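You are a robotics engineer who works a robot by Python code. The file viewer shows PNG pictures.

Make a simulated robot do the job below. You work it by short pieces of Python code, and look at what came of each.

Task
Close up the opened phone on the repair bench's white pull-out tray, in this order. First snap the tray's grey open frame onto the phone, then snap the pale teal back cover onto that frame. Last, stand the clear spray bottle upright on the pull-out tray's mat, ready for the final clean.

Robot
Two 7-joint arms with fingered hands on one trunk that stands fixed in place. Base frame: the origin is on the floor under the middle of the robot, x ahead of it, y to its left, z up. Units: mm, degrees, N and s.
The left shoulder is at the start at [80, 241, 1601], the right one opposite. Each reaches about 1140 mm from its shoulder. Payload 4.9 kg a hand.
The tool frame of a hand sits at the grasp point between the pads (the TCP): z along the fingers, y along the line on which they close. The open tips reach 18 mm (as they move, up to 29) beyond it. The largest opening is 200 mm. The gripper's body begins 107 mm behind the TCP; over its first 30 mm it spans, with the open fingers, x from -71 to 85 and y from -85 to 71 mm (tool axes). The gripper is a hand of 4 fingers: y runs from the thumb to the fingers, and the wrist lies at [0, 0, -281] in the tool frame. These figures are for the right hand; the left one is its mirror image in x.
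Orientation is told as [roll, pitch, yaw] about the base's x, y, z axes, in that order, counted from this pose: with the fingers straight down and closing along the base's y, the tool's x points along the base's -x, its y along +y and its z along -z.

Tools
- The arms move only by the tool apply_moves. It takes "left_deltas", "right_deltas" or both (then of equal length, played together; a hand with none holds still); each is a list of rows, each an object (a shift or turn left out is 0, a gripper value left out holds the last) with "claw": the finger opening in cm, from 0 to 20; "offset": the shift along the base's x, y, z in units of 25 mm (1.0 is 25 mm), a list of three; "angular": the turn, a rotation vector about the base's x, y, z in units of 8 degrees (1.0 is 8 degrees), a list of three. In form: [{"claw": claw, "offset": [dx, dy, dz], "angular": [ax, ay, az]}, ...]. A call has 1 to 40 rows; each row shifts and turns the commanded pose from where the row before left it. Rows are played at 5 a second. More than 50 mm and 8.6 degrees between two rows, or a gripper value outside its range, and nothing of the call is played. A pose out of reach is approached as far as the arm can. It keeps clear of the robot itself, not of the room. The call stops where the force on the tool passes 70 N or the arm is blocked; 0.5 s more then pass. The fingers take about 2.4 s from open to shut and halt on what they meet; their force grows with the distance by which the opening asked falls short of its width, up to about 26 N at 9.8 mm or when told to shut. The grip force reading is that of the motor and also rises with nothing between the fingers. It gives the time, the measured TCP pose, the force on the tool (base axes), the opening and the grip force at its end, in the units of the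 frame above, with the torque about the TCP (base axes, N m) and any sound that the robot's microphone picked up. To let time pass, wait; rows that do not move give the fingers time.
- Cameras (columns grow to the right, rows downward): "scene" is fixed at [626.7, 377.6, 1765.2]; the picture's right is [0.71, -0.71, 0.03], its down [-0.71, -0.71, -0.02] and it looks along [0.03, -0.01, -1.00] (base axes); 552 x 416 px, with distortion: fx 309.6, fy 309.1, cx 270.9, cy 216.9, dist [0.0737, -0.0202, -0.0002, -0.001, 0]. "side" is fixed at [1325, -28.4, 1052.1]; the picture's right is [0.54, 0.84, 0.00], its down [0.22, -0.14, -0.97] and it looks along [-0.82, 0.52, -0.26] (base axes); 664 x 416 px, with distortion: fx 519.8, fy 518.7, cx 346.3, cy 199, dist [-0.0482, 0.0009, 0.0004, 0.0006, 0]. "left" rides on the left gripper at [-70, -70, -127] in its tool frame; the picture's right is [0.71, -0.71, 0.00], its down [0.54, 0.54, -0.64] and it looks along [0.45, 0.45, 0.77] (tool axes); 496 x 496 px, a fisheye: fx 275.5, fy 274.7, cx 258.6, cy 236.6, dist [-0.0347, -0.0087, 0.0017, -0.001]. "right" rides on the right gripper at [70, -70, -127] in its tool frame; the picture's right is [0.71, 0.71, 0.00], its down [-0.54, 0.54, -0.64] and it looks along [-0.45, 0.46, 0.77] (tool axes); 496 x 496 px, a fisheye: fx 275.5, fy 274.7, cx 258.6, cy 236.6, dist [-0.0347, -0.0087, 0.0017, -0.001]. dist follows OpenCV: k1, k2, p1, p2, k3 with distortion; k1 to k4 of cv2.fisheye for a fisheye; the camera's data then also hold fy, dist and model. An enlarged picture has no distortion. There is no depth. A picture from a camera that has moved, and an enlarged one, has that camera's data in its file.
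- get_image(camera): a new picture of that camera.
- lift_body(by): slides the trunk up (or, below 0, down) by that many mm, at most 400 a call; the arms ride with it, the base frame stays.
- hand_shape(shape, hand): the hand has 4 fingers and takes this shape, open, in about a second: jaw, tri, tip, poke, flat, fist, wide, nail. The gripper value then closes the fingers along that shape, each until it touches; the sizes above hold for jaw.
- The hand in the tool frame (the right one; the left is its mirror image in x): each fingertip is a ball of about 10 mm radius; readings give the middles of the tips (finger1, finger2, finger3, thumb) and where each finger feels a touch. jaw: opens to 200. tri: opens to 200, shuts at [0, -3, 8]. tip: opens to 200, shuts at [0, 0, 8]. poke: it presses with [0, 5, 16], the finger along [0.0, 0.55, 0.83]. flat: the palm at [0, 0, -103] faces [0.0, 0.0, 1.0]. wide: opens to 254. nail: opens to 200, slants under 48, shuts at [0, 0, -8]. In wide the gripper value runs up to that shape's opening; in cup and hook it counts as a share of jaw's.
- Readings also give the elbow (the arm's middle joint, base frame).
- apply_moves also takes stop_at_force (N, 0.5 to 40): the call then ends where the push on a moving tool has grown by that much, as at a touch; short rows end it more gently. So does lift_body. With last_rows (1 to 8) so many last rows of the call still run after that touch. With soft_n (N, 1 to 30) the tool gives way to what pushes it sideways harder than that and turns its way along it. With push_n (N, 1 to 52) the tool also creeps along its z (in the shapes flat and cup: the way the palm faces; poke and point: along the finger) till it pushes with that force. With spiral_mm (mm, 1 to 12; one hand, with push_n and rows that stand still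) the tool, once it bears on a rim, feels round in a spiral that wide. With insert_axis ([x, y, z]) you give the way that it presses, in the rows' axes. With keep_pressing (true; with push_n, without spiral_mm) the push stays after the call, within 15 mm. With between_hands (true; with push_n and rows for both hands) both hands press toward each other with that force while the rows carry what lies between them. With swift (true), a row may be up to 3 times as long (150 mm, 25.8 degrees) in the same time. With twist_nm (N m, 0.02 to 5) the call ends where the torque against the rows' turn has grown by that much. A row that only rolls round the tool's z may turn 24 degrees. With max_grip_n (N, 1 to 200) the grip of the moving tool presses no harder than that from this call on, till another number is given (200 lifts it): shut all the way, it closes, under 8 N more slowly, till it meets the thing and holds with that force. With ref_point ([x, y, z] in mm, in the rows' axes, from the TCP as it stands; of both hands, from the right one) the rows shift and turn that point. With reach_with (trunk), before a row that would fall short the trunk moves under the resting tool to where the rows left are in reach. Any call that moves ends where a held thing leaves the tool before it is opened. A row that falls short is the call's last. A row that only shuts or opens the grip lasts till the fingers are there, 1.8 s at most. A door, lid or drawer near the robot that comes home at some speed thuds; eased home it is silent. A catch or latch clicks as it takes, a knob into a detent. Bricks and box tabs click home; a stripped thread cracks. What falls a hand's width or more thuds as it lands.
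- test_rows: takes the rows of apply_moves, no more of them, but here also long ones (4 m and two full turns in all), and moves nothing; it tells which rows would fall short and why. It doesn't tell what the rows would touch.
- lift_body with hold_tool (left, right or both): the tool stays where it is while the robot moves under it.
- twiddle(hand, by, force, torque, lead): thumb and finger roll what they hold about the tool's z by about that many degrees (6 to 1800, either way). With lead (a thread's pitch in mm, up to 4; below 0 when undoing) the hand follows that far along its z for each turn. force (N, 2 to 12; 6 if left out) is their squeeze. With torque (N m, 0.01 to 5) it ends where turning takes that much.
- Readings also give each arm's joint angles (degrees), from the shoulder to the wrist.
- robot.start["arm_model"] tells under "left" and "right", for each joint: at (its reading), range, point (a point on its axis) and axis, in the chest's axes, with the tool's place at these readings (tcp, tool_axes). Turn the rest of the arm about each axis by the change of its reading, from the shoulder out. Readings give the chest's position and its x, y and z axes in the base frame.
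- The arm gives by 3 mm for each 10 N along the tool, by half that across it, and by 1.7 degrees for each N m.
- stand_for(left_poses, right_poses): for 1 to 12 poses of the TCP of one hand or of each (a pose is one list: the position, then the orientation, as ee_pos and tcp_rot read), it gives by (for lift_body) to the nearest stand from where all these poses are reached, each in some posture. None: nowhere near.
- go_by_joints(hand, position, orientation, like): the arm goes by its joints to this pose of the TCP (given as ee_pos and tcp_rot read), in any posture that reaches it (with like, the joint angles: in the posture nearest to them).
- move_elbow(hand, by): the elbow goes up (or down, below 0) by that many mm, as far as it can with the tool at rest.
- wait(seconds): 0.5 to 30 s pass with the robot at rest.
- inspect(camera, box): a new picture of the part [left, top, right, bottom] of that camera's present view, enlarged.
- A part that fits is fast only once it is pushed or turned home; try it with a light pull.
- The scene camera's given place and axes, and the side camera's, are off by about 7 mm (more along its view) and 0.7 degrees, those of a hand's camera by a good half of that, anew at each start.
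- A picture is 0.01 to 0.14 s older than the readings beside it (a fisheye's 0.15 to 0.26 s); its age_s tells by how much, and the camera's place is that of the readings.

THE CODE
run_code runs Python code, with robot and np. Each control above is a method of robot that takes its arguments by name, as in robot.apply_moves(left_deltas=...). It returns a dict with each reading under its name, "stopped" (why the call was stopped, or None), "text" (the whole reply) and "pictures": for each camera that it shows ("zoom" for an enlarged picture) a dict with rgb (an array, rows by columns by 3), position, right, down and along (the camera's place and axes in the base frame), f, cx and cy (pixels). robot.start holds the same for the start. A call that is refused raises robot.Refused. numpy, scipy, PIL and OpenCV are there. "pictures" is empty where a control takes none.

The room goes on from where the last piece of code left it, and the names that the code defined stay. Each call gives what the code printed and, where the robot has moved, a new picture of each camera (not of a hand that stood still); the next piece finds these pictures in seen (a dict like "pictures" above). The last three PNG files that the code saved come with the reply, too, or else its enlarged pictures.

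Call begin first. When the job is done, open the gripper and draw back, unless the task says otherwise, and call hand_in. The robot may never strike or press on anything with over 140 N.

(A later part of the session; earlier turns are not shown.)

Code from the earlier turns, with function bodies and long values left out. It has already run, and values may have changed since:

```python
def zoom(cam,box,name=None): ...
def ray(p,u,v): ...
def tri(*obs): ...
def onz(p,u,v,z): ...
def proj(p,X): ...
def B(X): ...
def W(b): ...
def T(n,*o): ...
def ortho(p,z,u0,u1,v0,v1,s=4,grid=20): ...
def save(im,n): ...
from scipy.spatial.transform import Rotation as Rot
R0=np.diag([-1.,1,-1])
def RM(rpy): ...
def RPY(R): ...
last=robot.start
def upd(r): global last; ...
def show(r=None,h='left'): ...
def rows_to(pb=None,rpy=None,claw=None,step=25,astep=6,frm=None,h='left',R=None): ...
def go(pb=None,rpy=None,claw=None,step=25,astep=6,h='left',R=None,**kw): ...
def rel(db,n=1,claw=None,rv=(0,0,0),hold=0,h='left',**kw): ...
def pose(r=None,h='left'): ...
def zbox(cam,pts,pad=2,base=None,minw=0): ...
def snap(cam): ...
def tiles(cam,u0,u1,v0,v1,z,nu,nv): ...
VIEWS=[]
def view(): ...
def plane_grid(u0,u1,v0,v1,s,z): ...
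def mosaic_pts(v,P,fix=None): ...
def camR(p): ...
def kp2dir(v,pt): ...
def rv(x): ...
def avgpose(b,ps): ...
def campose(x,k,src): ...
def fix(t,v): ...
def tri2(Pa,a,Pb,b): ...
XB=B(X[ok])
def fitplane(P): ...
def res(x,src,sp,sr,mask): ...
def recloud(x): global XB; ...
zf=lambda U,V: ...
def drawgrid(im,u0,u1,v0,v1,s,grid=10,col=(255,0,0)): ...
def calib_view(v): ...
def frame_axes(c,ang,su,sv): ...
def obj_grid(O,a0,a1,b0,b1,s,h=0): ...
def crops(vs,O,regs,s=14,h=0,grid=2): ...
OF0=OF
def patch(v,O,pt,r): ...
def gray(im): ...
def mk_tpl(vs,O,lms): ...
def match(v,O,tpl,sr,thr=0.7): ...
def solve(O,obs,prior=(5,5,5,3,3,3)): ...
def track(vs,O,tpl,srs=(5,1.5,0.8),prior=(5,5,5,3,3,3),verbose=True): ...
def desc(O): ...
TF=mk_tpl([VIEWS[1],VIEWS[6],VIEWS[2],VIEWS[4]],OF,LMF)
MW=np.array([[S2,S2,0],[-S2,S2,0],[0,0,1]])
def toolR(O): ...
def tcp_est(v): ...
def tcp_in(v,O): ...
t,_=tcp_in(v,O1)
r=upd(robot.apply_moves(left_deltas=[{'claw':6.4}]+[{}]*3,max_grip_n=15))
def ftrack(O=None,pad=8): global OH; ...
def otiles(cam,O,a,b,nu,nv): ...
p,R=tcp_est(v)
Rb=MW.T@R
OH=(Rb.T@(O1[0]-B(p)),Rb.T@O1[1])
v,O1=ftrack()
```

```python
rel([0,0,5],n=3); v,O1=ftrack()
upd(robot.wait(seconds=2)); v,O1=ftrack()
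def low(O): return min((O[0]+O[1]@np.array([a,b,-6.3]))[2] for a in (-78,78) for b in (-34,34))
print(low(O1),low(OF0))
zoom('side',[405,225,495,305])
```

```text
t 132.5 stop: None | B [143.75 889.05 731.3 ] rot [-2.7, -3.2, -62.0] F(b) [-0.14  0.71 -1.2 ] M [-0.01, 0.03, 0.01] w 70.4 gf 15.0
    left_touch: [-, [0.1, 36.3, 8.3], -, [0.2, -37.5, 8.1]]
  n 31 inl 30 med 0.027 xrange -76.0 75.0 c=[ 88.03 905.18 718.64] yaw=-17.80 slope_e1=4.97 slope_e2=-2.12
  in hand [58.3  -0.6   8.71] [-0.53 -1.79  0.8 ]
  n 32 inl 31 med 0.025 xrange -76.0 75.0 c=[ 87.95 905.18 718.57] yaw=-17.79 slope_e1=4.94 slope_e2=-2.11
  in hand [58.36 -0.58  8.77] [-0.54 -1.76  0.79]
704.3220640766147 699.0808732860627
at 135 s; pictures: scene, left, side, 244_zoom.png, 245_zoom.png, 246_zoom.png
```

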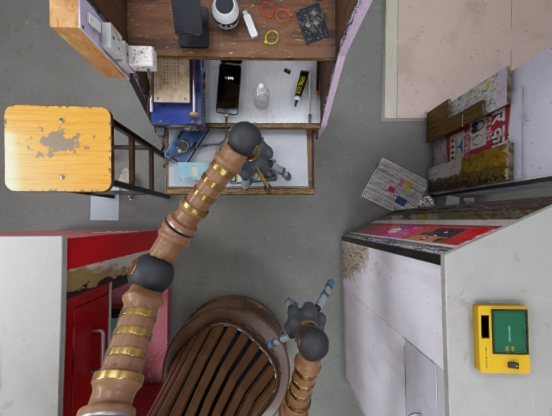

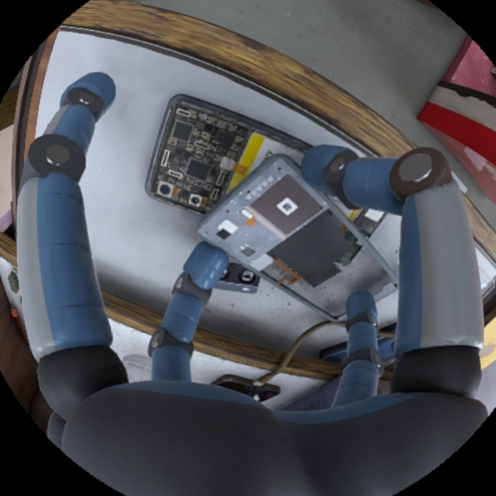

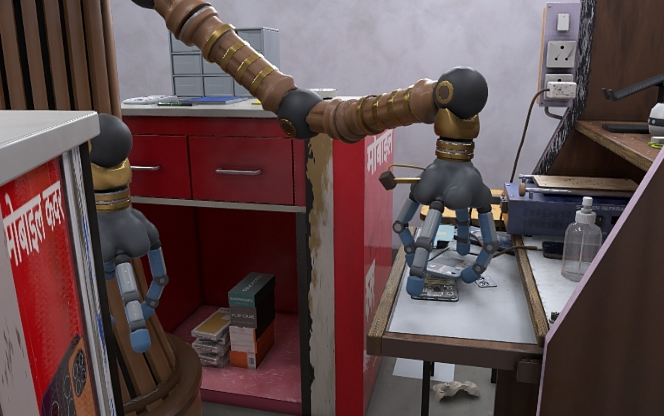

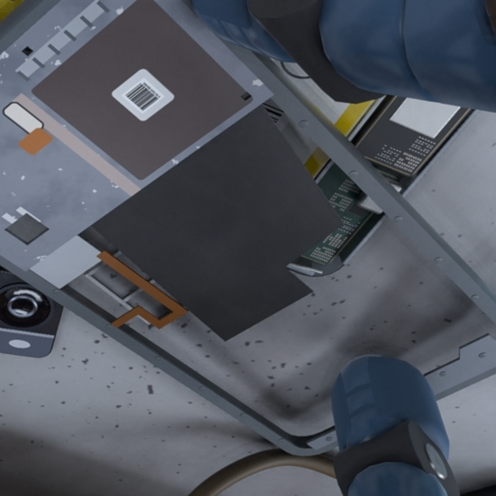

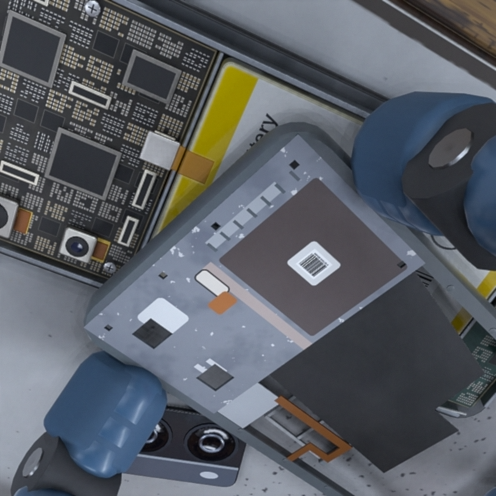

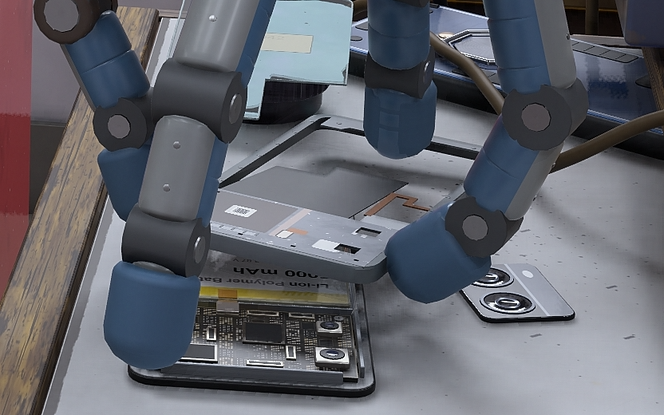

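```python
def handfor(O):
    Rb=O[1]@OH[1].T; return O[0]-Rb@OH[0], MW@Rb
rel([0,2,40],n=5)
PV=[]
for c in ([35,935,780],[80,935,780],[150,945,780],[50,930,750]):
    p,R=handfor(frame_axes(c,0,0,0)); go(p,R=R,step=12,astep=3)
    upd(robot.wait(seconds=0.6)); PV.append(calib_view(tiles('left',50,230,830,920,705,4,2)))
v,O1=ftrack()
g=(50,230,830,920)
save(np.vstack([drawgrid(mosaic_pts(w,plane_grid(*g,6,705),fix),*g,6) for w in PV[:2]]),'p1')
save(np.vstack([drawgrid(mosaic_pts(w,plane_grid(*g,6,705),fix),*g,6) for w in PV[2:]]),'p2')
save(zoom('side',[405,255,470,305])['rgb'],'p3')
```

```text
t 137.0 stop: None | B [142.41 891.24 769.6 ] rot [-2.7, -3.2, -62.0] F(b) [ 0.28 -0.28  0.2 ] M [-0.01, -0.05, 0.03] w 70.4 gf 14.8
    left_touch: [-, [0.4, 36.1, 8.1], -, [0.3, -37.9, 7.3]]
t 138.9 stop: None | B [ 94.54 935.57 789.4 ] rot [-0.3, 2.1, -44.6] F(b) [ 0.35 -0.92  0.4 ] M [-0.05, 0.03, -0.01] w 70.0 gf 15.4
    left_touch: [-, [0.6, 35.8, 8.8], -, [-0.1, -38.4, 7.6]]
t 140.7 stop: None | B [139.37 936.99 786.9 ] rot [-0.7, 1.8, -44.1] F(b) [-0.49 -0.49 -0.6 ] M [0.04, 0.0, 0.0] w 70.0 gf 15.0
    left_touch: [-, [0.0, 35.5, 7.7], -, [0.5, -38.4, 8.3]]
t 142.9 stop: None | B [209.8  948.16 789.  ] rot [-0.6, 1.8, -44.1] F(b) [ 0.14 -0.28 -0.3 ] M [0.02, -0.02, 0.0] w 70.0 gf 15.4
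    left_touch: [-, [0.9, 36.5, 7.7], -, [-0.2, -37.4, 8.7]]
t 145.7 stop: None | B [107.41 929.21 756.9 ] rot [-0.6, 1.7, -44.1] F(b) [-0.35  0.35  0.5 ] M [0.04, -0.02, 0.04] w 70.0 gf 15.4
    left_touch: [-, [1.2, 36.6, 7.8], -, [-0.3, -38.4, 8.1]]
  n 27 inl 27 med 0.028 xrange -76.0 75.0 c=[ 49.42 928.32 748.67] yaw=0.10 slope_e1=0.71 slope_e2=0.05
  in hand [58.32 -0.7   9.48] [-0.67 -2.42  0.77]
at 147 s; pictures: scene, left, side, p1.png, p2.png, p3.png
```

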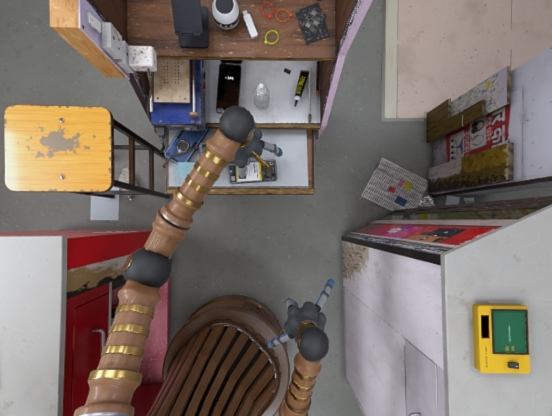

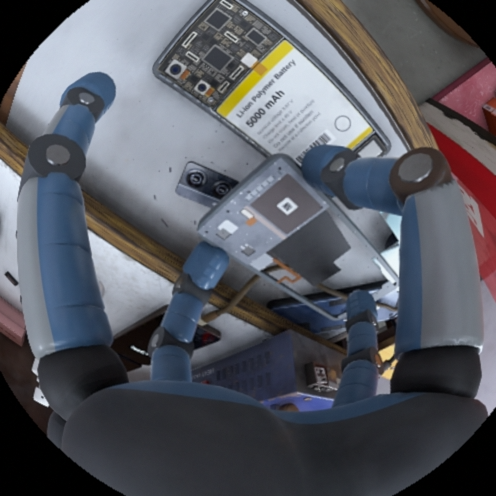

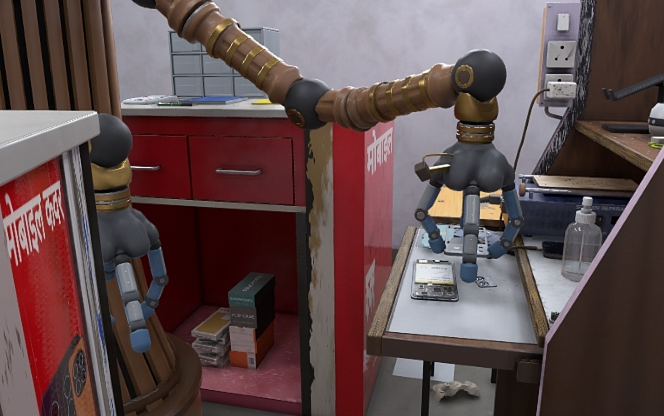

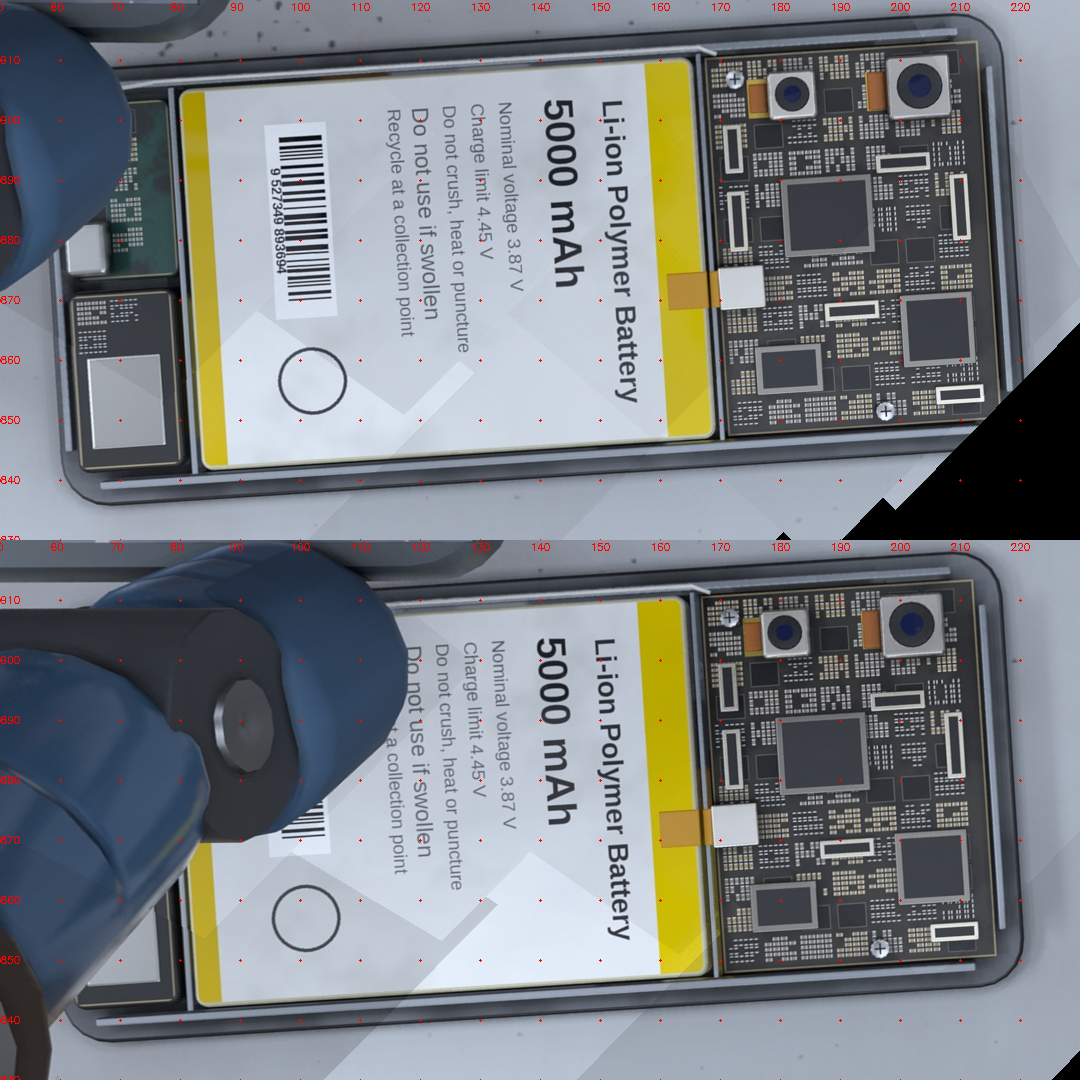

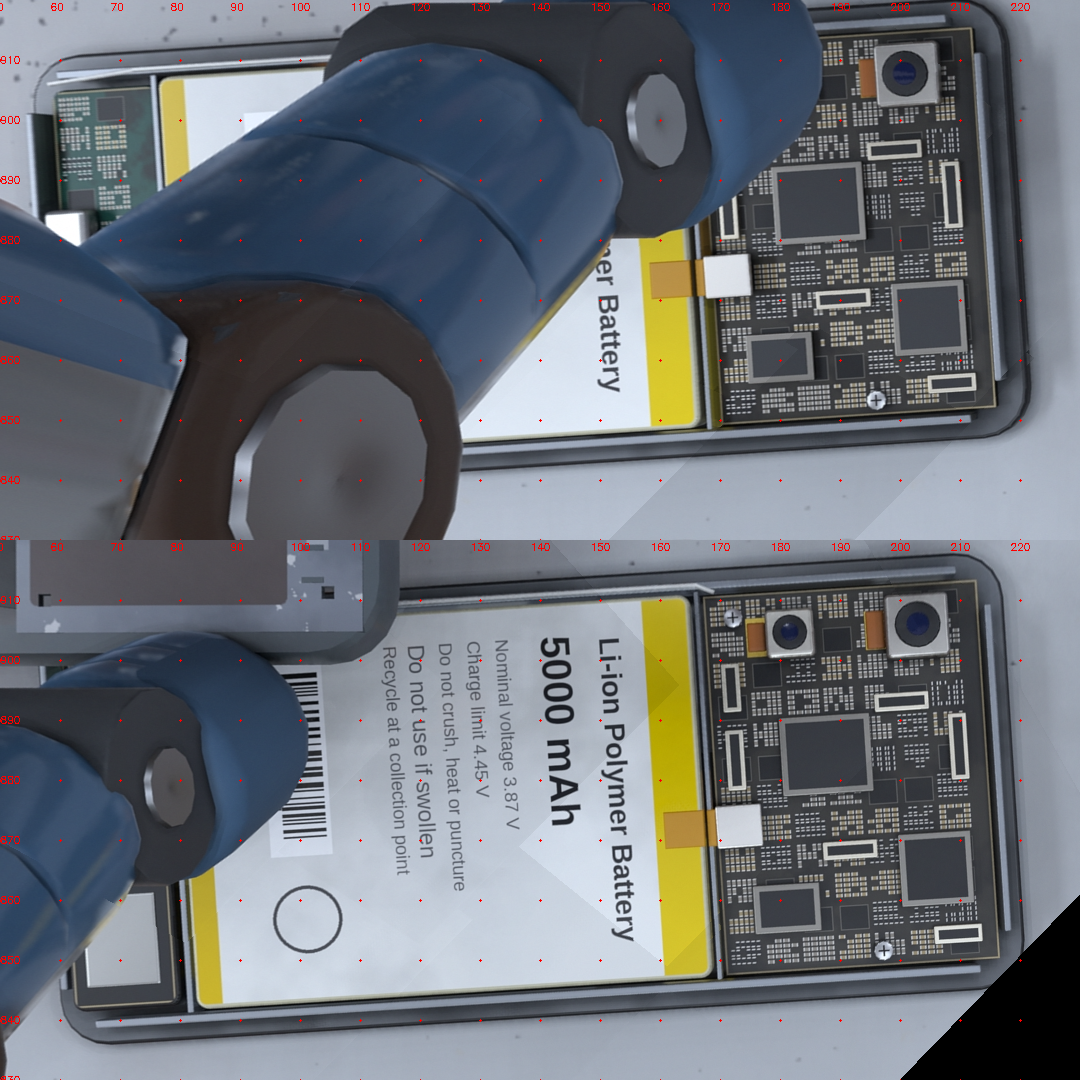

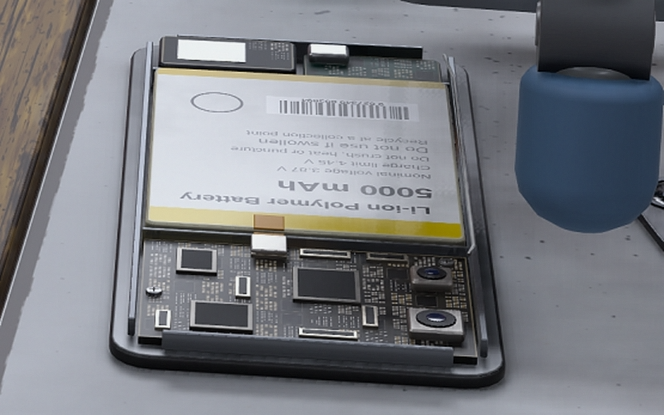

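```python
OP=frame_axes([139,875,700],2.5,0,0)
regs=[(-84,-64,21,41),(-84,-64,-41,-21),(65,85,21,41),(65,85,-41,-21)]
save(crops([VIEWS[1],VIEWS[2],VIEWS[3],VIEWS[6]],OP,regs,h=6.5),'f1')
print([ (B(v['cal'][0])-OP[0])@OP[1] for v in VIEWS])
```

```text
[array([ 54.65, -65.43, 213.43]), array([ 99.78, -11.98, 190.59]), array([105.74,  24.49, 221.4 ]), array([ -9.03, -63.64, 189.85]), array([-10.96, -78.34, 221.46]), array([125.89, -45.9 , 185.77]), array([-12.58, -52.45, 197.14])]
at 147 s; pictures: f1.png
```

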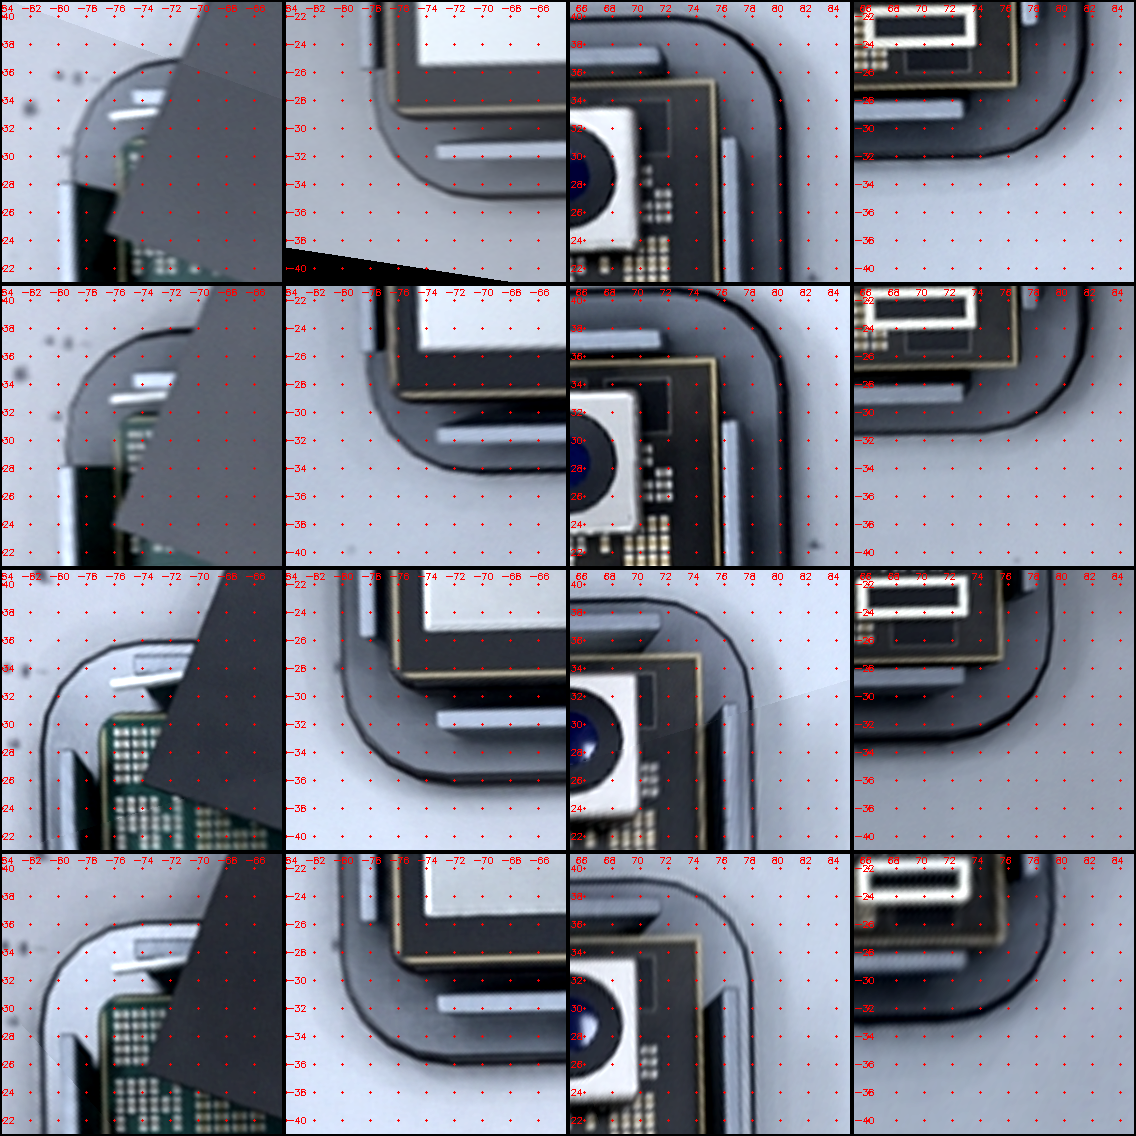

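```python
c=OP[0]+OP[1]@np.array([-0.82,2.8,0]); OP=frame_axes(c,3.68,0,0); OP0=OP; print(desc(OP))
# board landmarks from the point cloud
XL=(XB-OP[0])@OP[1]
def pick(XL,cond,cell):
    cells={}
    for p in XL[cond]: cells.setdefault((int(p[0]//cell),int(p[1]//cell)),[]).append(p)
    out=[]
    for l in cells.values():
        l=np.array(l)
        if len(l)>=3: out.append(l[np.argmin(np.linalg.norm(l-np.median(l,0),axis=1))])
    return out
bl=pick(XL,(np.abs(XL[:,2]-4.88)<0.15)&(XL[:,0]>36)&(XL[:,0]<74)&(np.abs(XL[:,1])<30),8)
TB=mk_tpl([VIEWS[1],VIEWS[6]],OP,[(p[0],p[1],4.88,2) for p in bl]); print(len(TB))
def reg_view(v,Oest,Otrue):
    # move the camera so that the object seen at Oest lies at Otrue
    R=Otrue[1]@Oest[1].T; C=B(v['cal'][0]); w=dict(v)
    w['cal']=(W(Otrue[0]+R@(C-Oest[0])),MW@R@MW.T@v['cal'][1]); return w
est=[track(w,OP,TB,srs=(3,1,0.6),prior=(3,3,1,0.1,0.1,3)) for w in PV]
OP=frame_axes(np.r_[np.mean([e[0][:2] for e in est],0),700],np.mean([np.degrees(np.arctan2(e[1][1,0],e[1][0,0])) for e in est]),0,0); print(desc(OP))
PR=[reg_view(w,e,OP) for w,e in zip(PV,est)]
def height(vs,O,x,y,r,hs):
    sc_=[]
    for h in hs:
        g=[gray(patch(w,O,(x,y,h),r)) for w in vs]; sc_.append(np.corrcoef(g[0].ravel(),g[1].ravel())[0,1])
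    k=int(np.argmax(sc_)); return round(hs[k],2),round(sc_[k],2)
hs=np.arange(5,9,0.1)
print('battery',height([PR[0],PR[2]],OP,14,-15,5,hs),height([PR[0],PR[1]],OP,5,10,5,hs),height([PR[0],PR[1]],OP,-38,-19,7,hs))
save(crops([PR[0],PR[2],PR[3]],OP,regs,h=6.5),'f1')
```

```text
c=[138.06 877.76 700.  ] yaw=3.68 slope_e1=0.00 slope_e2=0.00
37
  n 37 inl 37 med 0.018 xrange 38.292075664460704 73.23240336779786 c=[138.37 876.97 700.27] yaw=3.61 slope_e1=-0.01 slope_e2=0.01
  n 37 inl 37 med 0.017 xrange 38.292075664460704 73.23240336779786 c=[137.64 877.33 699.68] yaw=3.62 slope_e1=-0.01 slope_e2=0.03
  n 35 inl 35 med 0.018 xrange 38.292075664460704 73.23240336779786 c=[137.89 879.05 701.36] yaw=3.60 slope_e1=0.05 slope_e2=0.02
  n 37 inl 37 med 0.024 xrange 38.292075664460704 73.23240336779786 c=[138.11 877.12 700.49] yaw=3.57 slope_e1=-0.02 slope_e2=0.02
c=[138.   877.62 700.  ] yaw=3.60 slope_e1=0.00 slope_e2=0.00
battery (np.float64(7.7), np.float64(1.0)) (np.float64(7.7), np.float64(0.99)) (np.float64(7.7), np.float64(0.98))
at 147 s; pictures: f1.png
```

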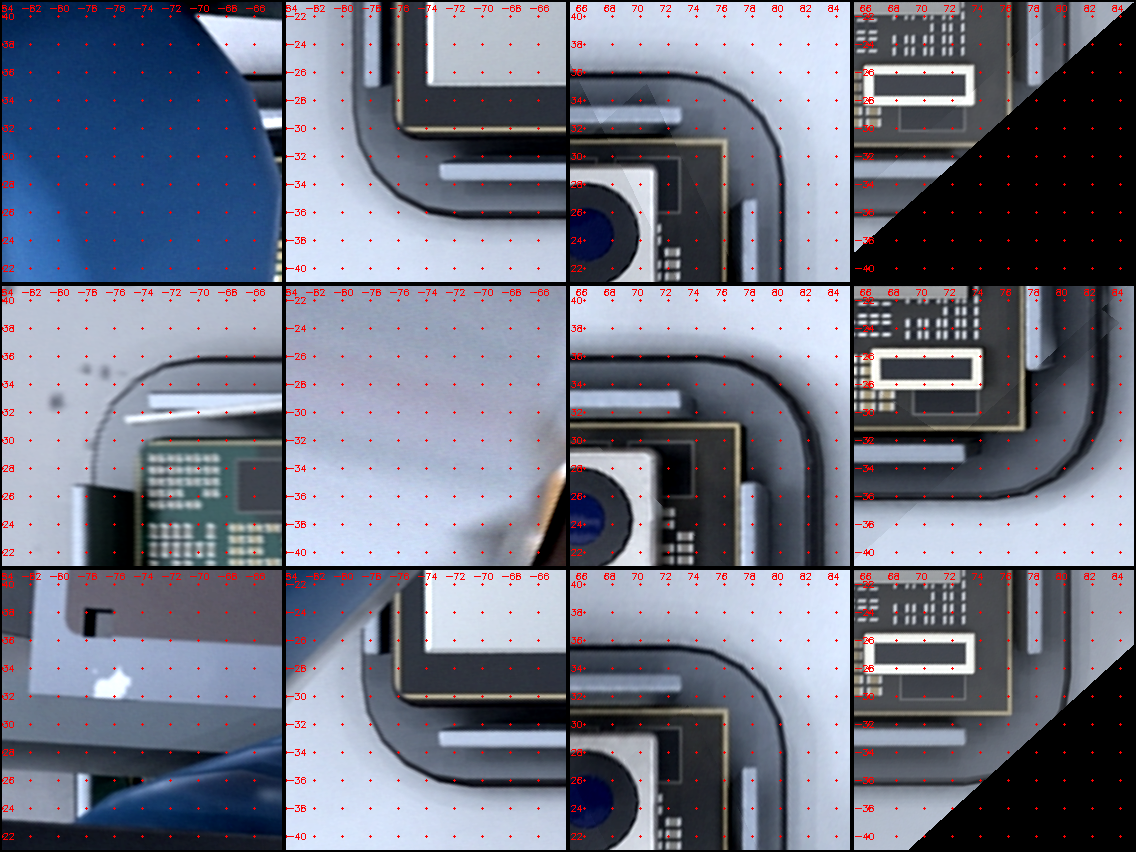

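```python
OW=frame_axes([0,0,700],0,0,0)
XW=XB-OW[0]
ml=pick(XW,(np.abs(XW[:,2])<0.25)&((XW[:,1]>918)|(XW[:,0]<55)),7)
TM=mk_tpl([VIEWS[0],VIEWS[4],VIEWS[6]],(np.array([138,877.7,700.]),np.eye(3)),[(p[0]-138,p[1]-877.7,0,2.5) for p in ml]); print(len(TM))
OM=(np.array([138,877.7,700.]),np.eye(3))
for w in PV[:2]:
    w2=calib_view(w)
bat=[(x,y,7.7,3) for x in (-42,-36) for y in (-3,4,11,18,24)]+[(-42,-19,7.7,3),(-33,-19,7.7,3),(-37.5,-14,7.7,3),(-37.5,-24,7.7,3)]+[(x,y,7.7,3) for x in (-20,-14,-8,-2) for y in (-8,2,12,22)]+[(7,y,7.7,3) for y in (-2,8,18)]+[(16,y,7.7,3) for y in (-20,-10,0,10,20)]
TBat=mk_tpl([PR[0]],OP,bat)
TP=TB+TBat
def shift_tpl(T,Ofrom,Oto):
    return T
def phone_track(v,O=None,srs=(2.5,0.8)):
    return track(v,O or OP,TP,srs=srs,prior=(3,3,1,0.1,0.1,3))
# one joint target: phone landmarks and mat specks, all in the phone's coordinates
mlp=[(np.r_[p[:2],700]-OP0[0])@OP0[1] for p in ml]
TMp=mk_tpl([VIEWS[0],VIEWS[4],VIEWS[6]],OP0,[(p[0],p[1],0,2.5) for p in mlp])
def relpose(O,Oref): return (O[0]-Oref[0])@Oref[1], Oref[1].T@O[1]
tgt=(OP[0]+np.array([0,0,24.]),OP[1])
p,R=handfor((tgt[0]+[0,0,25],tgt[1])); go(p,R=R,step=12,astep=3)
p,R=handfor(tgt); go(p,R=R,step=6,astep=3)
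def both():
    global OH
    upd(robot.wait(seconds=0.6))
    v=calib_view(tiles('left',45,230,830,1000,707,3,3))
    p,R=pose(); O=(B(p)+MW.T@R@OH[0], MW.T@R@OH[1]); O=track(v,O,TF)
    p,R=tcp_est(v); Rb=MW.T@R; OH=(Rb.T@(O[0]-B(p)),Rb.T@O[1])
    P=track(v,OP,TP+TMp,srs=(2.5,0.8,0.5),prior=(2,2,2,0.15,0.15,0.3))
    print('REL',desc(relpose(O,P)),'| in hand',OH[0],np.degrees(Rot.from_matrix(OH[1]@R0).as_rotvec()))
    return v,O,P
v,O,P=both()
track(v,P,TP,srs=(0.8,),prior=(2,2,0.01,0.01,0.01,0.3)); track(v,P,TMp,srs=(0.8,),prior=(2,2,0.01,0.01,0.01,0.3))
g=(-95,95,-50,70)
save(drawgrid(mosaic_pts(v,obj_grid(P,*g,5.5,7.7),fix),*g,5.5),'p1')
save(zoom('side',[400,240,480,310])['rgb'],'p3')
```

```text
50
t 148.9 stop: None | B [196.58 884.02 755.6 ] rot [-1.0, 2.0, -41.2] F(b) [ 0.14  0.28 -0.3 ] M [0.05, -0.01, 0.02] w 70.0 gf 14.8
    left_touch: [-, [-0.2, 36.2, 8.0], -, [0.4, -38.1, 7.8]]
t 150.2 stop: None | B [196.29 881.62 730.9 ] rot [-0.5, 2.4, -40.5] F(b) [-0.21 -0.78  0.5 ] M [0.04, -0.03, -0.03] w 70.4 gf 15.2
    left_touch: [-, [0.7, 34.3, 7.0], -, [-0.3, -38.8, 8.1]]
  n 29 inl 29 med 0.027 xrange -71.0 75.0 c=[137.51 876.65 723.75] yaw=3.62 slope_e1=0.30 slope_e2=0.52
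  n 44 inl 44 med 0.019 xrange -94.07222186026054 14.529529891538358 c=[138.53 877.65 700.67] yaw=3.57 slope_e1=0.09 slope_e2=0.07
REL c=[-1.04 -0.91 23.08] yaw=0.05 slope_e1=0.21 slope_e2=0.45 | in hand [58.3  -0.94  9.65] [-0.96 -2.63  0.78]
  n 10 inl 9 med 0.022 xrange -42.0 -33.0 c=[138.53 877.64 700.67] yaw=3.58 slope_e1=0.09 slope_e2=0.07
  n 35 inl 35 med 0.015 xrange -94.07222186026054 14.529529891538358 c=[138.52 877.67 700.67] yaw=3.58 slope_e1=0.09 slope_e2=0.07
at 151 s; pictures: scene, left, side, p1.png, p3.png
```

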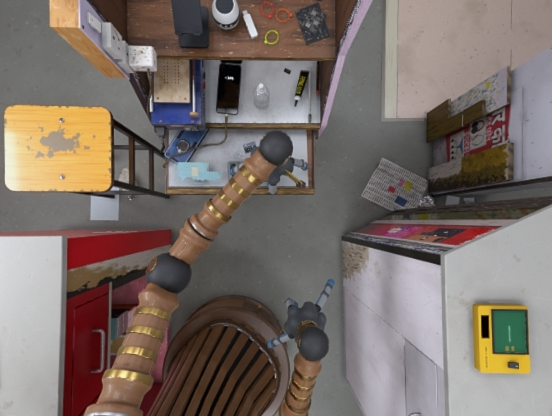

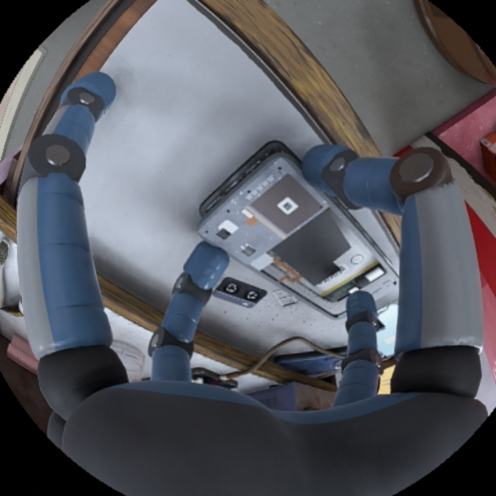

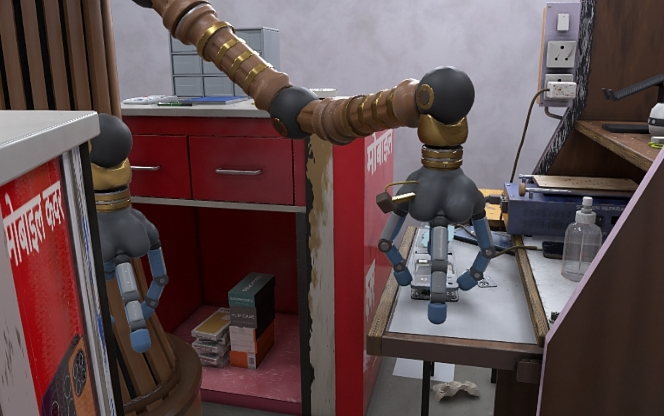

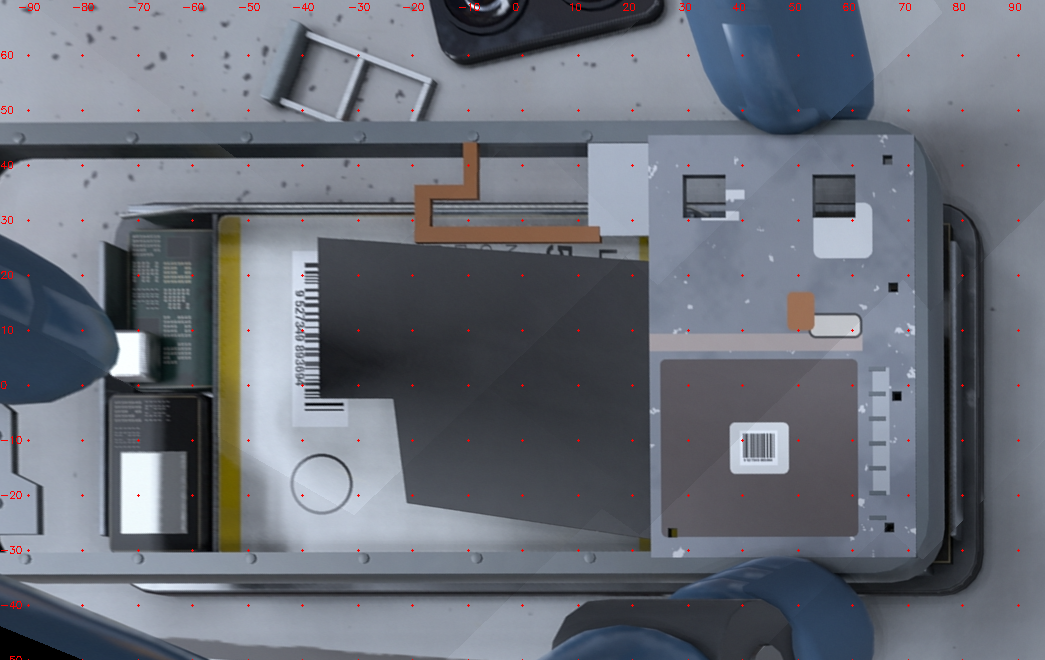

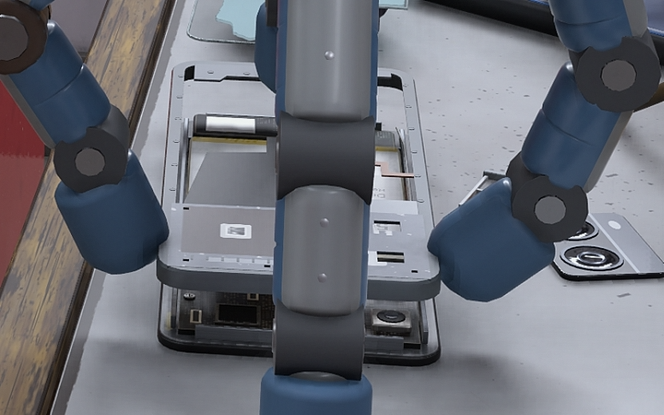

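```python
def servo(O,P,c,yaw=0,s1=0,s2=0,n=3,gain=1.0,**kw):
    Rt=P[1]@frame_axes([0,0,0],yaw,np.tan(np.radians(s1)),np.tan(np.radians(s2)))[1]; ct=P[0]+P[1]@np.array(c,float)
    dR=Rt@O[1].T; tcp=O[0]-(O[1]@OH[1].T)@OH[0]
    new=ct+dR@(tcp-O[0]); d=(new-tcp)*gain; w=np.degrees(Rot.from_matrix(dR).as_rotvec())*gain
    print('  servo d',d,'w',w)
    return rel(d,n=n,rv=w,**kw)
servo(O,P,[0,0,17],s1=0.6,n=4); v,O,P=both()
servo(O,P,[0,0,15],s1=0.6,n=3); v,O,P=both()
save(zoom('side',[400,250,480,310])['rgb'],'p3')
```

```text
servo d [ 0.94  0.98 -5.7 ] w [-0.42 -0.41 -0.06]
t 151.9 stop: None | B [196.65 883.53 726.4 ] rot [-1.1, 2.4, -40.7] F(b) [ 1.34 -0.49 -0.4 ] M [0.01, -0.01, 0.01] w 70.4 gf 15.1
    left_touch: [-, [-0.1, 35.2, 6.6], -, [-0.1, -39.1, 7.9]]
  n 28 inl 28 med 0.027 xrange -71.0 75.0 c=[137.64 878.08 718.23] yaw=3.61 slope_e1=0.30 slope_e2=-0.05
  n 52 inl 52 med 0.018 xrange -94.07222186026054 23.43054592123343 c=[137.87 878.15 700.21] yaw=3.53 slope_e1=0.12 slope_e2=0.13
REL c=[-0.2  -0.01 18.01] yaw=0.09 slope_e1=0.18 slope_e2=-0.18 | in hand [58.31 -0.96  9.67] [-0.95 -2.63  0.75]
  servo d [ 0.16 -0.08 -2.58] w [ 0.21 -0.4  -0.09]
t 153.5 stop: None | B [197.28 883.46 723.  ] rot [-0.7, 1.8, -40.5] F(b) [ 0.07  0.07 -0.4 ] M [-0.02, 0.0, -0.02] w 70.4 gf 14.2
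    left_touch: [-, [0.3, 34.8, 7.0], -, [-0.2, -39.7, 10.3]]
  n 31 inl 31 med 0.036 xrange -71.0 75.0 c=[138.53 877.93 714.86] yaw=3.67 slope_e1=0.94 slope_e2=0.28
  n 51 inl 50 med 0.014 xrange -94.07222186026054 23.43054592123343 c=[138.42 878.14 700.15] yaw=3.62 slope_e1=0.11 slope_e2=0.06
REL c=[ 0.12 -0.2  14.71] yaw=0.05 slope_e1=0.83 slope_e2=0.22 | in hand [58.31 -0.96  9.72] [-0.99 -2.68  0.76]
at 154 s; pictures: scene, left, side, p3.png
```

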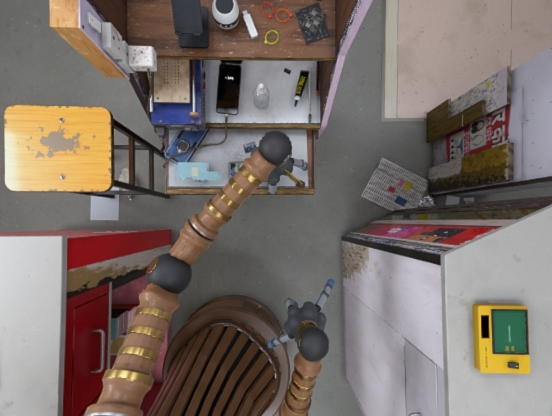

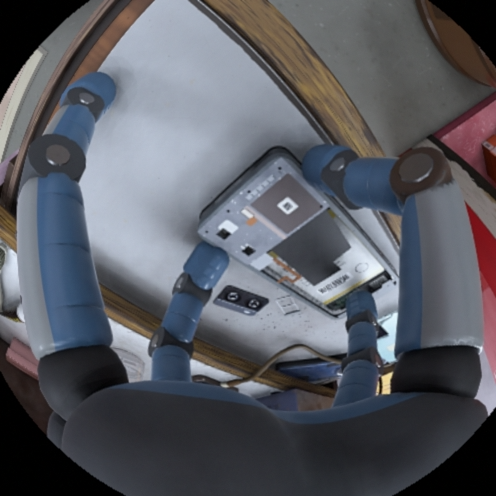

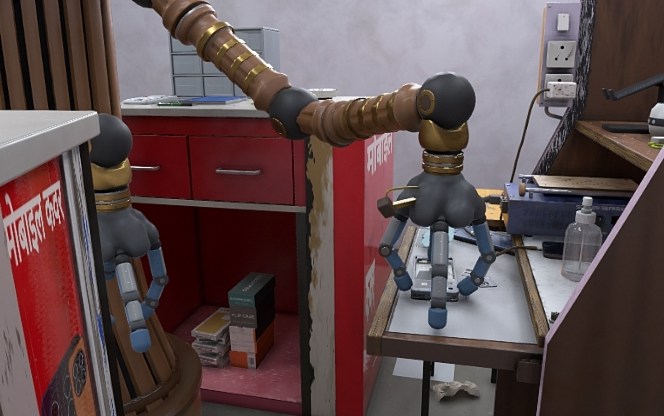

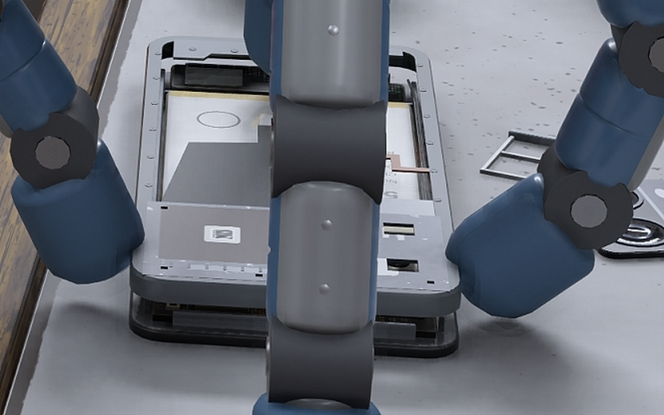

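```python
rel([-0.1,0.15,-1.5],n=4,stop_at_force=2); v,O,P=both()
c=relpose(O,P)[0]
rel([-c[0]*0.7,-c[1]*0.7,-1.8],n=5,stop_at_force=2); v,O,P=both(); show()
save(zoom('side',[400,250,480,310])['rgb'],'p3')
```

```text
t 155.2 stop: None | B [196.86 882.61 721.8 ] rot [-0.7, 1.7, -40.6] F(b) [-0.28  0.28 -0.4 ] M [0.0, -0.01, -0.02] w 70.4 gf 15.5
    left_touch: [-, [-0.6, 35.3, 6.9], -, [0.4, -39.6, 8.8]]
  n 31 inl 31 med 0.027 xrange -71.0 75.0 c=[138.21 877.19 712.85] yaw=3.73 slope_e1=0.90 slope_e2=0.28
  n 49 inl 49 med 0.020 xrange -94.07222186026054 23.43054592123343 c=[137.81 877.79 699.83] yaw=3.68 slope_e1=0.07 slope_e2=0.10
REL c=[ 0.37 -0.6  13.02] yaw=0.05 slope_e1=0.83 slope_e2=0.18 | in hand [58.29 -0.97  9.71] [-0.94 -2.67  0.74]
t 157.2 stop: None | B [196.58 884.02 719.  ] rot [-0.7, 1.8, -40.5] F(b) [0.35 0.21 0.8 ] M [0.02, 0.03, 0.0] w 70.4 gf 15.1
    left_touch: [-, [-0.3, 35.1, 7.8], -, [-0.4, -38.2, 8.4]]
  n 32 inl 32 med 0.039 xrange -71.0 75.0 c=[138.59 878.75 711.56] yaw=3.80 slope_e1=0.85 slope_e2=0.29
  n 50 inl 50 med 0.019 xrange -94.07222186026054 23.43054592123343 c=[138.51 878.19 700.69] yaw=3.71 slope_e1=0.01 slope_e2=0.02
REL c=[ 0.11  0.56 10.87] yaw=0.09 slope_e1=0.84 slope_e2=0.28 | in hand [58.33 -1.05  9.7 ] [-1.02 -2.68  0.72]
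t 157.8 stop: None | B [196.65 884.1  719.  ] rot [-0.7, 1.8, -40.5] F(b) [-0.21 -0.35  1.  ] M [-0.04, 0.02, 0.0] w 70.4 gf 14.9
    left_touch: [-, [-0.4, 35.4, 7.5], -, [-0.1, -38.7, 8.9]]
at 158 s; pictures: scene, left, side, p3.png
```

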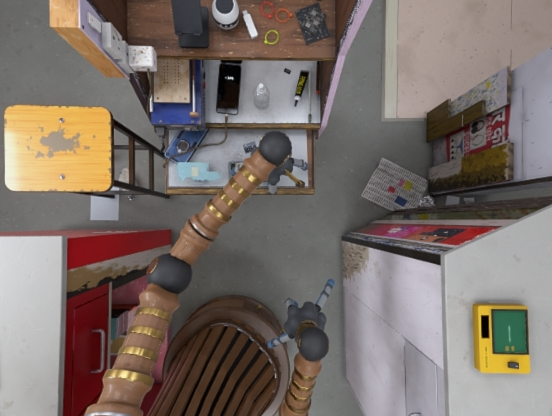

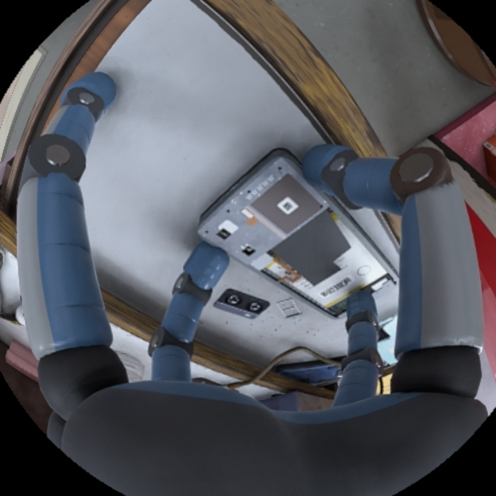

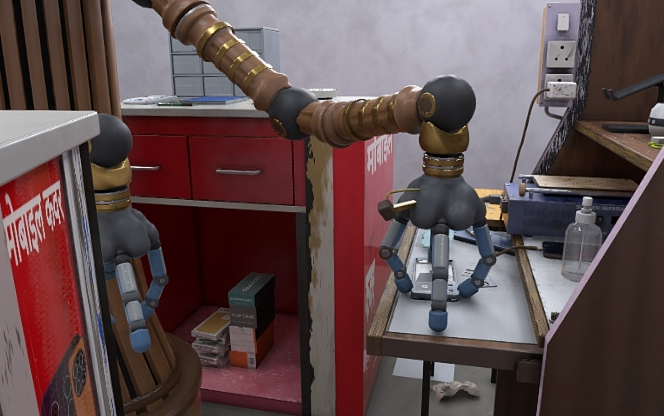

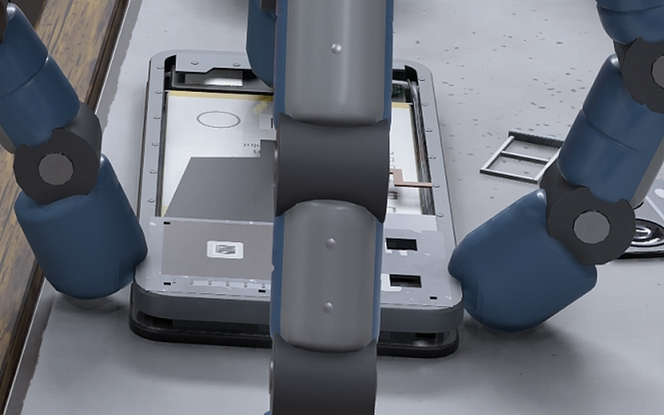

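```python
rel([-0.05,-0.45,0],n=2); v,O,P=both()
r=upd(robot.apply_moves(left_deltas=[{'claw':c} for c in (6.8,7.2,7.6,8.0,8.4)]+[{}]*2)); show(); print(r['left_fingertips'])
def rest():
    upd(robot.wait(seconds=0.6))
    v=calib_view(tiles('left',45,230,830,1000,707,3,3))
    P=track(v,OP,TP+TMp,srs=(2.5,0.8,0.5),prior=(2,2,2,0.15,0.15,0.3))
    O=track(v,(P[0]+[0,0,9.5],P[1]),TF)
    P2=track(v,P,TP,srs=(2.5,0.8,),prior=(2,2,0.01,0.01,0.01,1))
    print('phone vs mat',desc(relpose(P2,P))); print('REL',desc(relpose(O,P2)))
    return v,O,P2
v,O,P=rest()
save(zoom('side',[400,250,480,310])['rgb'],'p3')
```

```text
t 159.3 stop: None | B [196.79 883.53 718.8 ] rot [-0.6, 1.8, -40.5] F(b) [-0.64 -0.21  0.5 ] M [0.04, -0.01, 0.03] w 70.8 gf 14.6
    left_touch: [-, [0.1, 36.1, 8.3], -, [-0.2, -39.8, 8.8]]
  n 32 inl 27 med 0.036 xrange -71.0 75.0 c=[138.74 877.57 710.21] yaw=3.77 slope_e1=0.93 slope_e2=0.54
  n 53 inl 53 med 0.023 xrange -94.07222186026054 23.43054592123343 c=[138.87 878.21 699.61] yaw=3.70 slope_e1=0.04 slope_e2=0.06
REL c=[-0.16 -0.62 10.6 ] yaw=0.07 slope_e1=0.89 slope_e2=0.48 | in hand [58.37 -1.14  9.78] [-1.16 -2.72  0.7 ]
t 161.9 stop: None | B [196.86 882.61 720.3 ] rot [-0.5, 1.8, -40.7] F(b) [ 1.06 -2.05  3.3 ] M [0.15, -0.1, 0.04] w 85.5 gf 0.1
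    left_touch: [-, [-6.2, 51.8, 18.7], -, -]
[[-146.3, -0.4, -12.5], [-0.6, 53.1, 7.5], [145.8, 0.2, -13.3], [-0.9, -51.9, 7.8]]
  n 58 inl 58 med 0.026 xrange -94.07222186026054 26.750557919373616 c=[137.8  878.39 700.11] yaw=3.64 slope_e1=0.06 slope_e2=0.22
  n 28 inl 28 med 0.029 xrange -76.0 75.0 c=[138.19 877.32 708.8 ] yaw=3.68 slope_e1=0.13 slope_e2=0.06
  n 17 inl 17 med 0.017 xrange -42.0 -8.0 c=[137.82 878.28 700.11] yaw=3.50 slope_e1=0.06 slope_e2=0.22
phone vs mat c=[ 0.01 -0.11  0.  ] yaw=-0.14 slope_e1=-0.00 slope_e2=-0.00
REL c=[ 0.31 -0.95  8.69] yaw=0.17 slope_e1=0.07 slope_e2=-0.16
at 163 s; pictures: scene, left, side, p3.png
```

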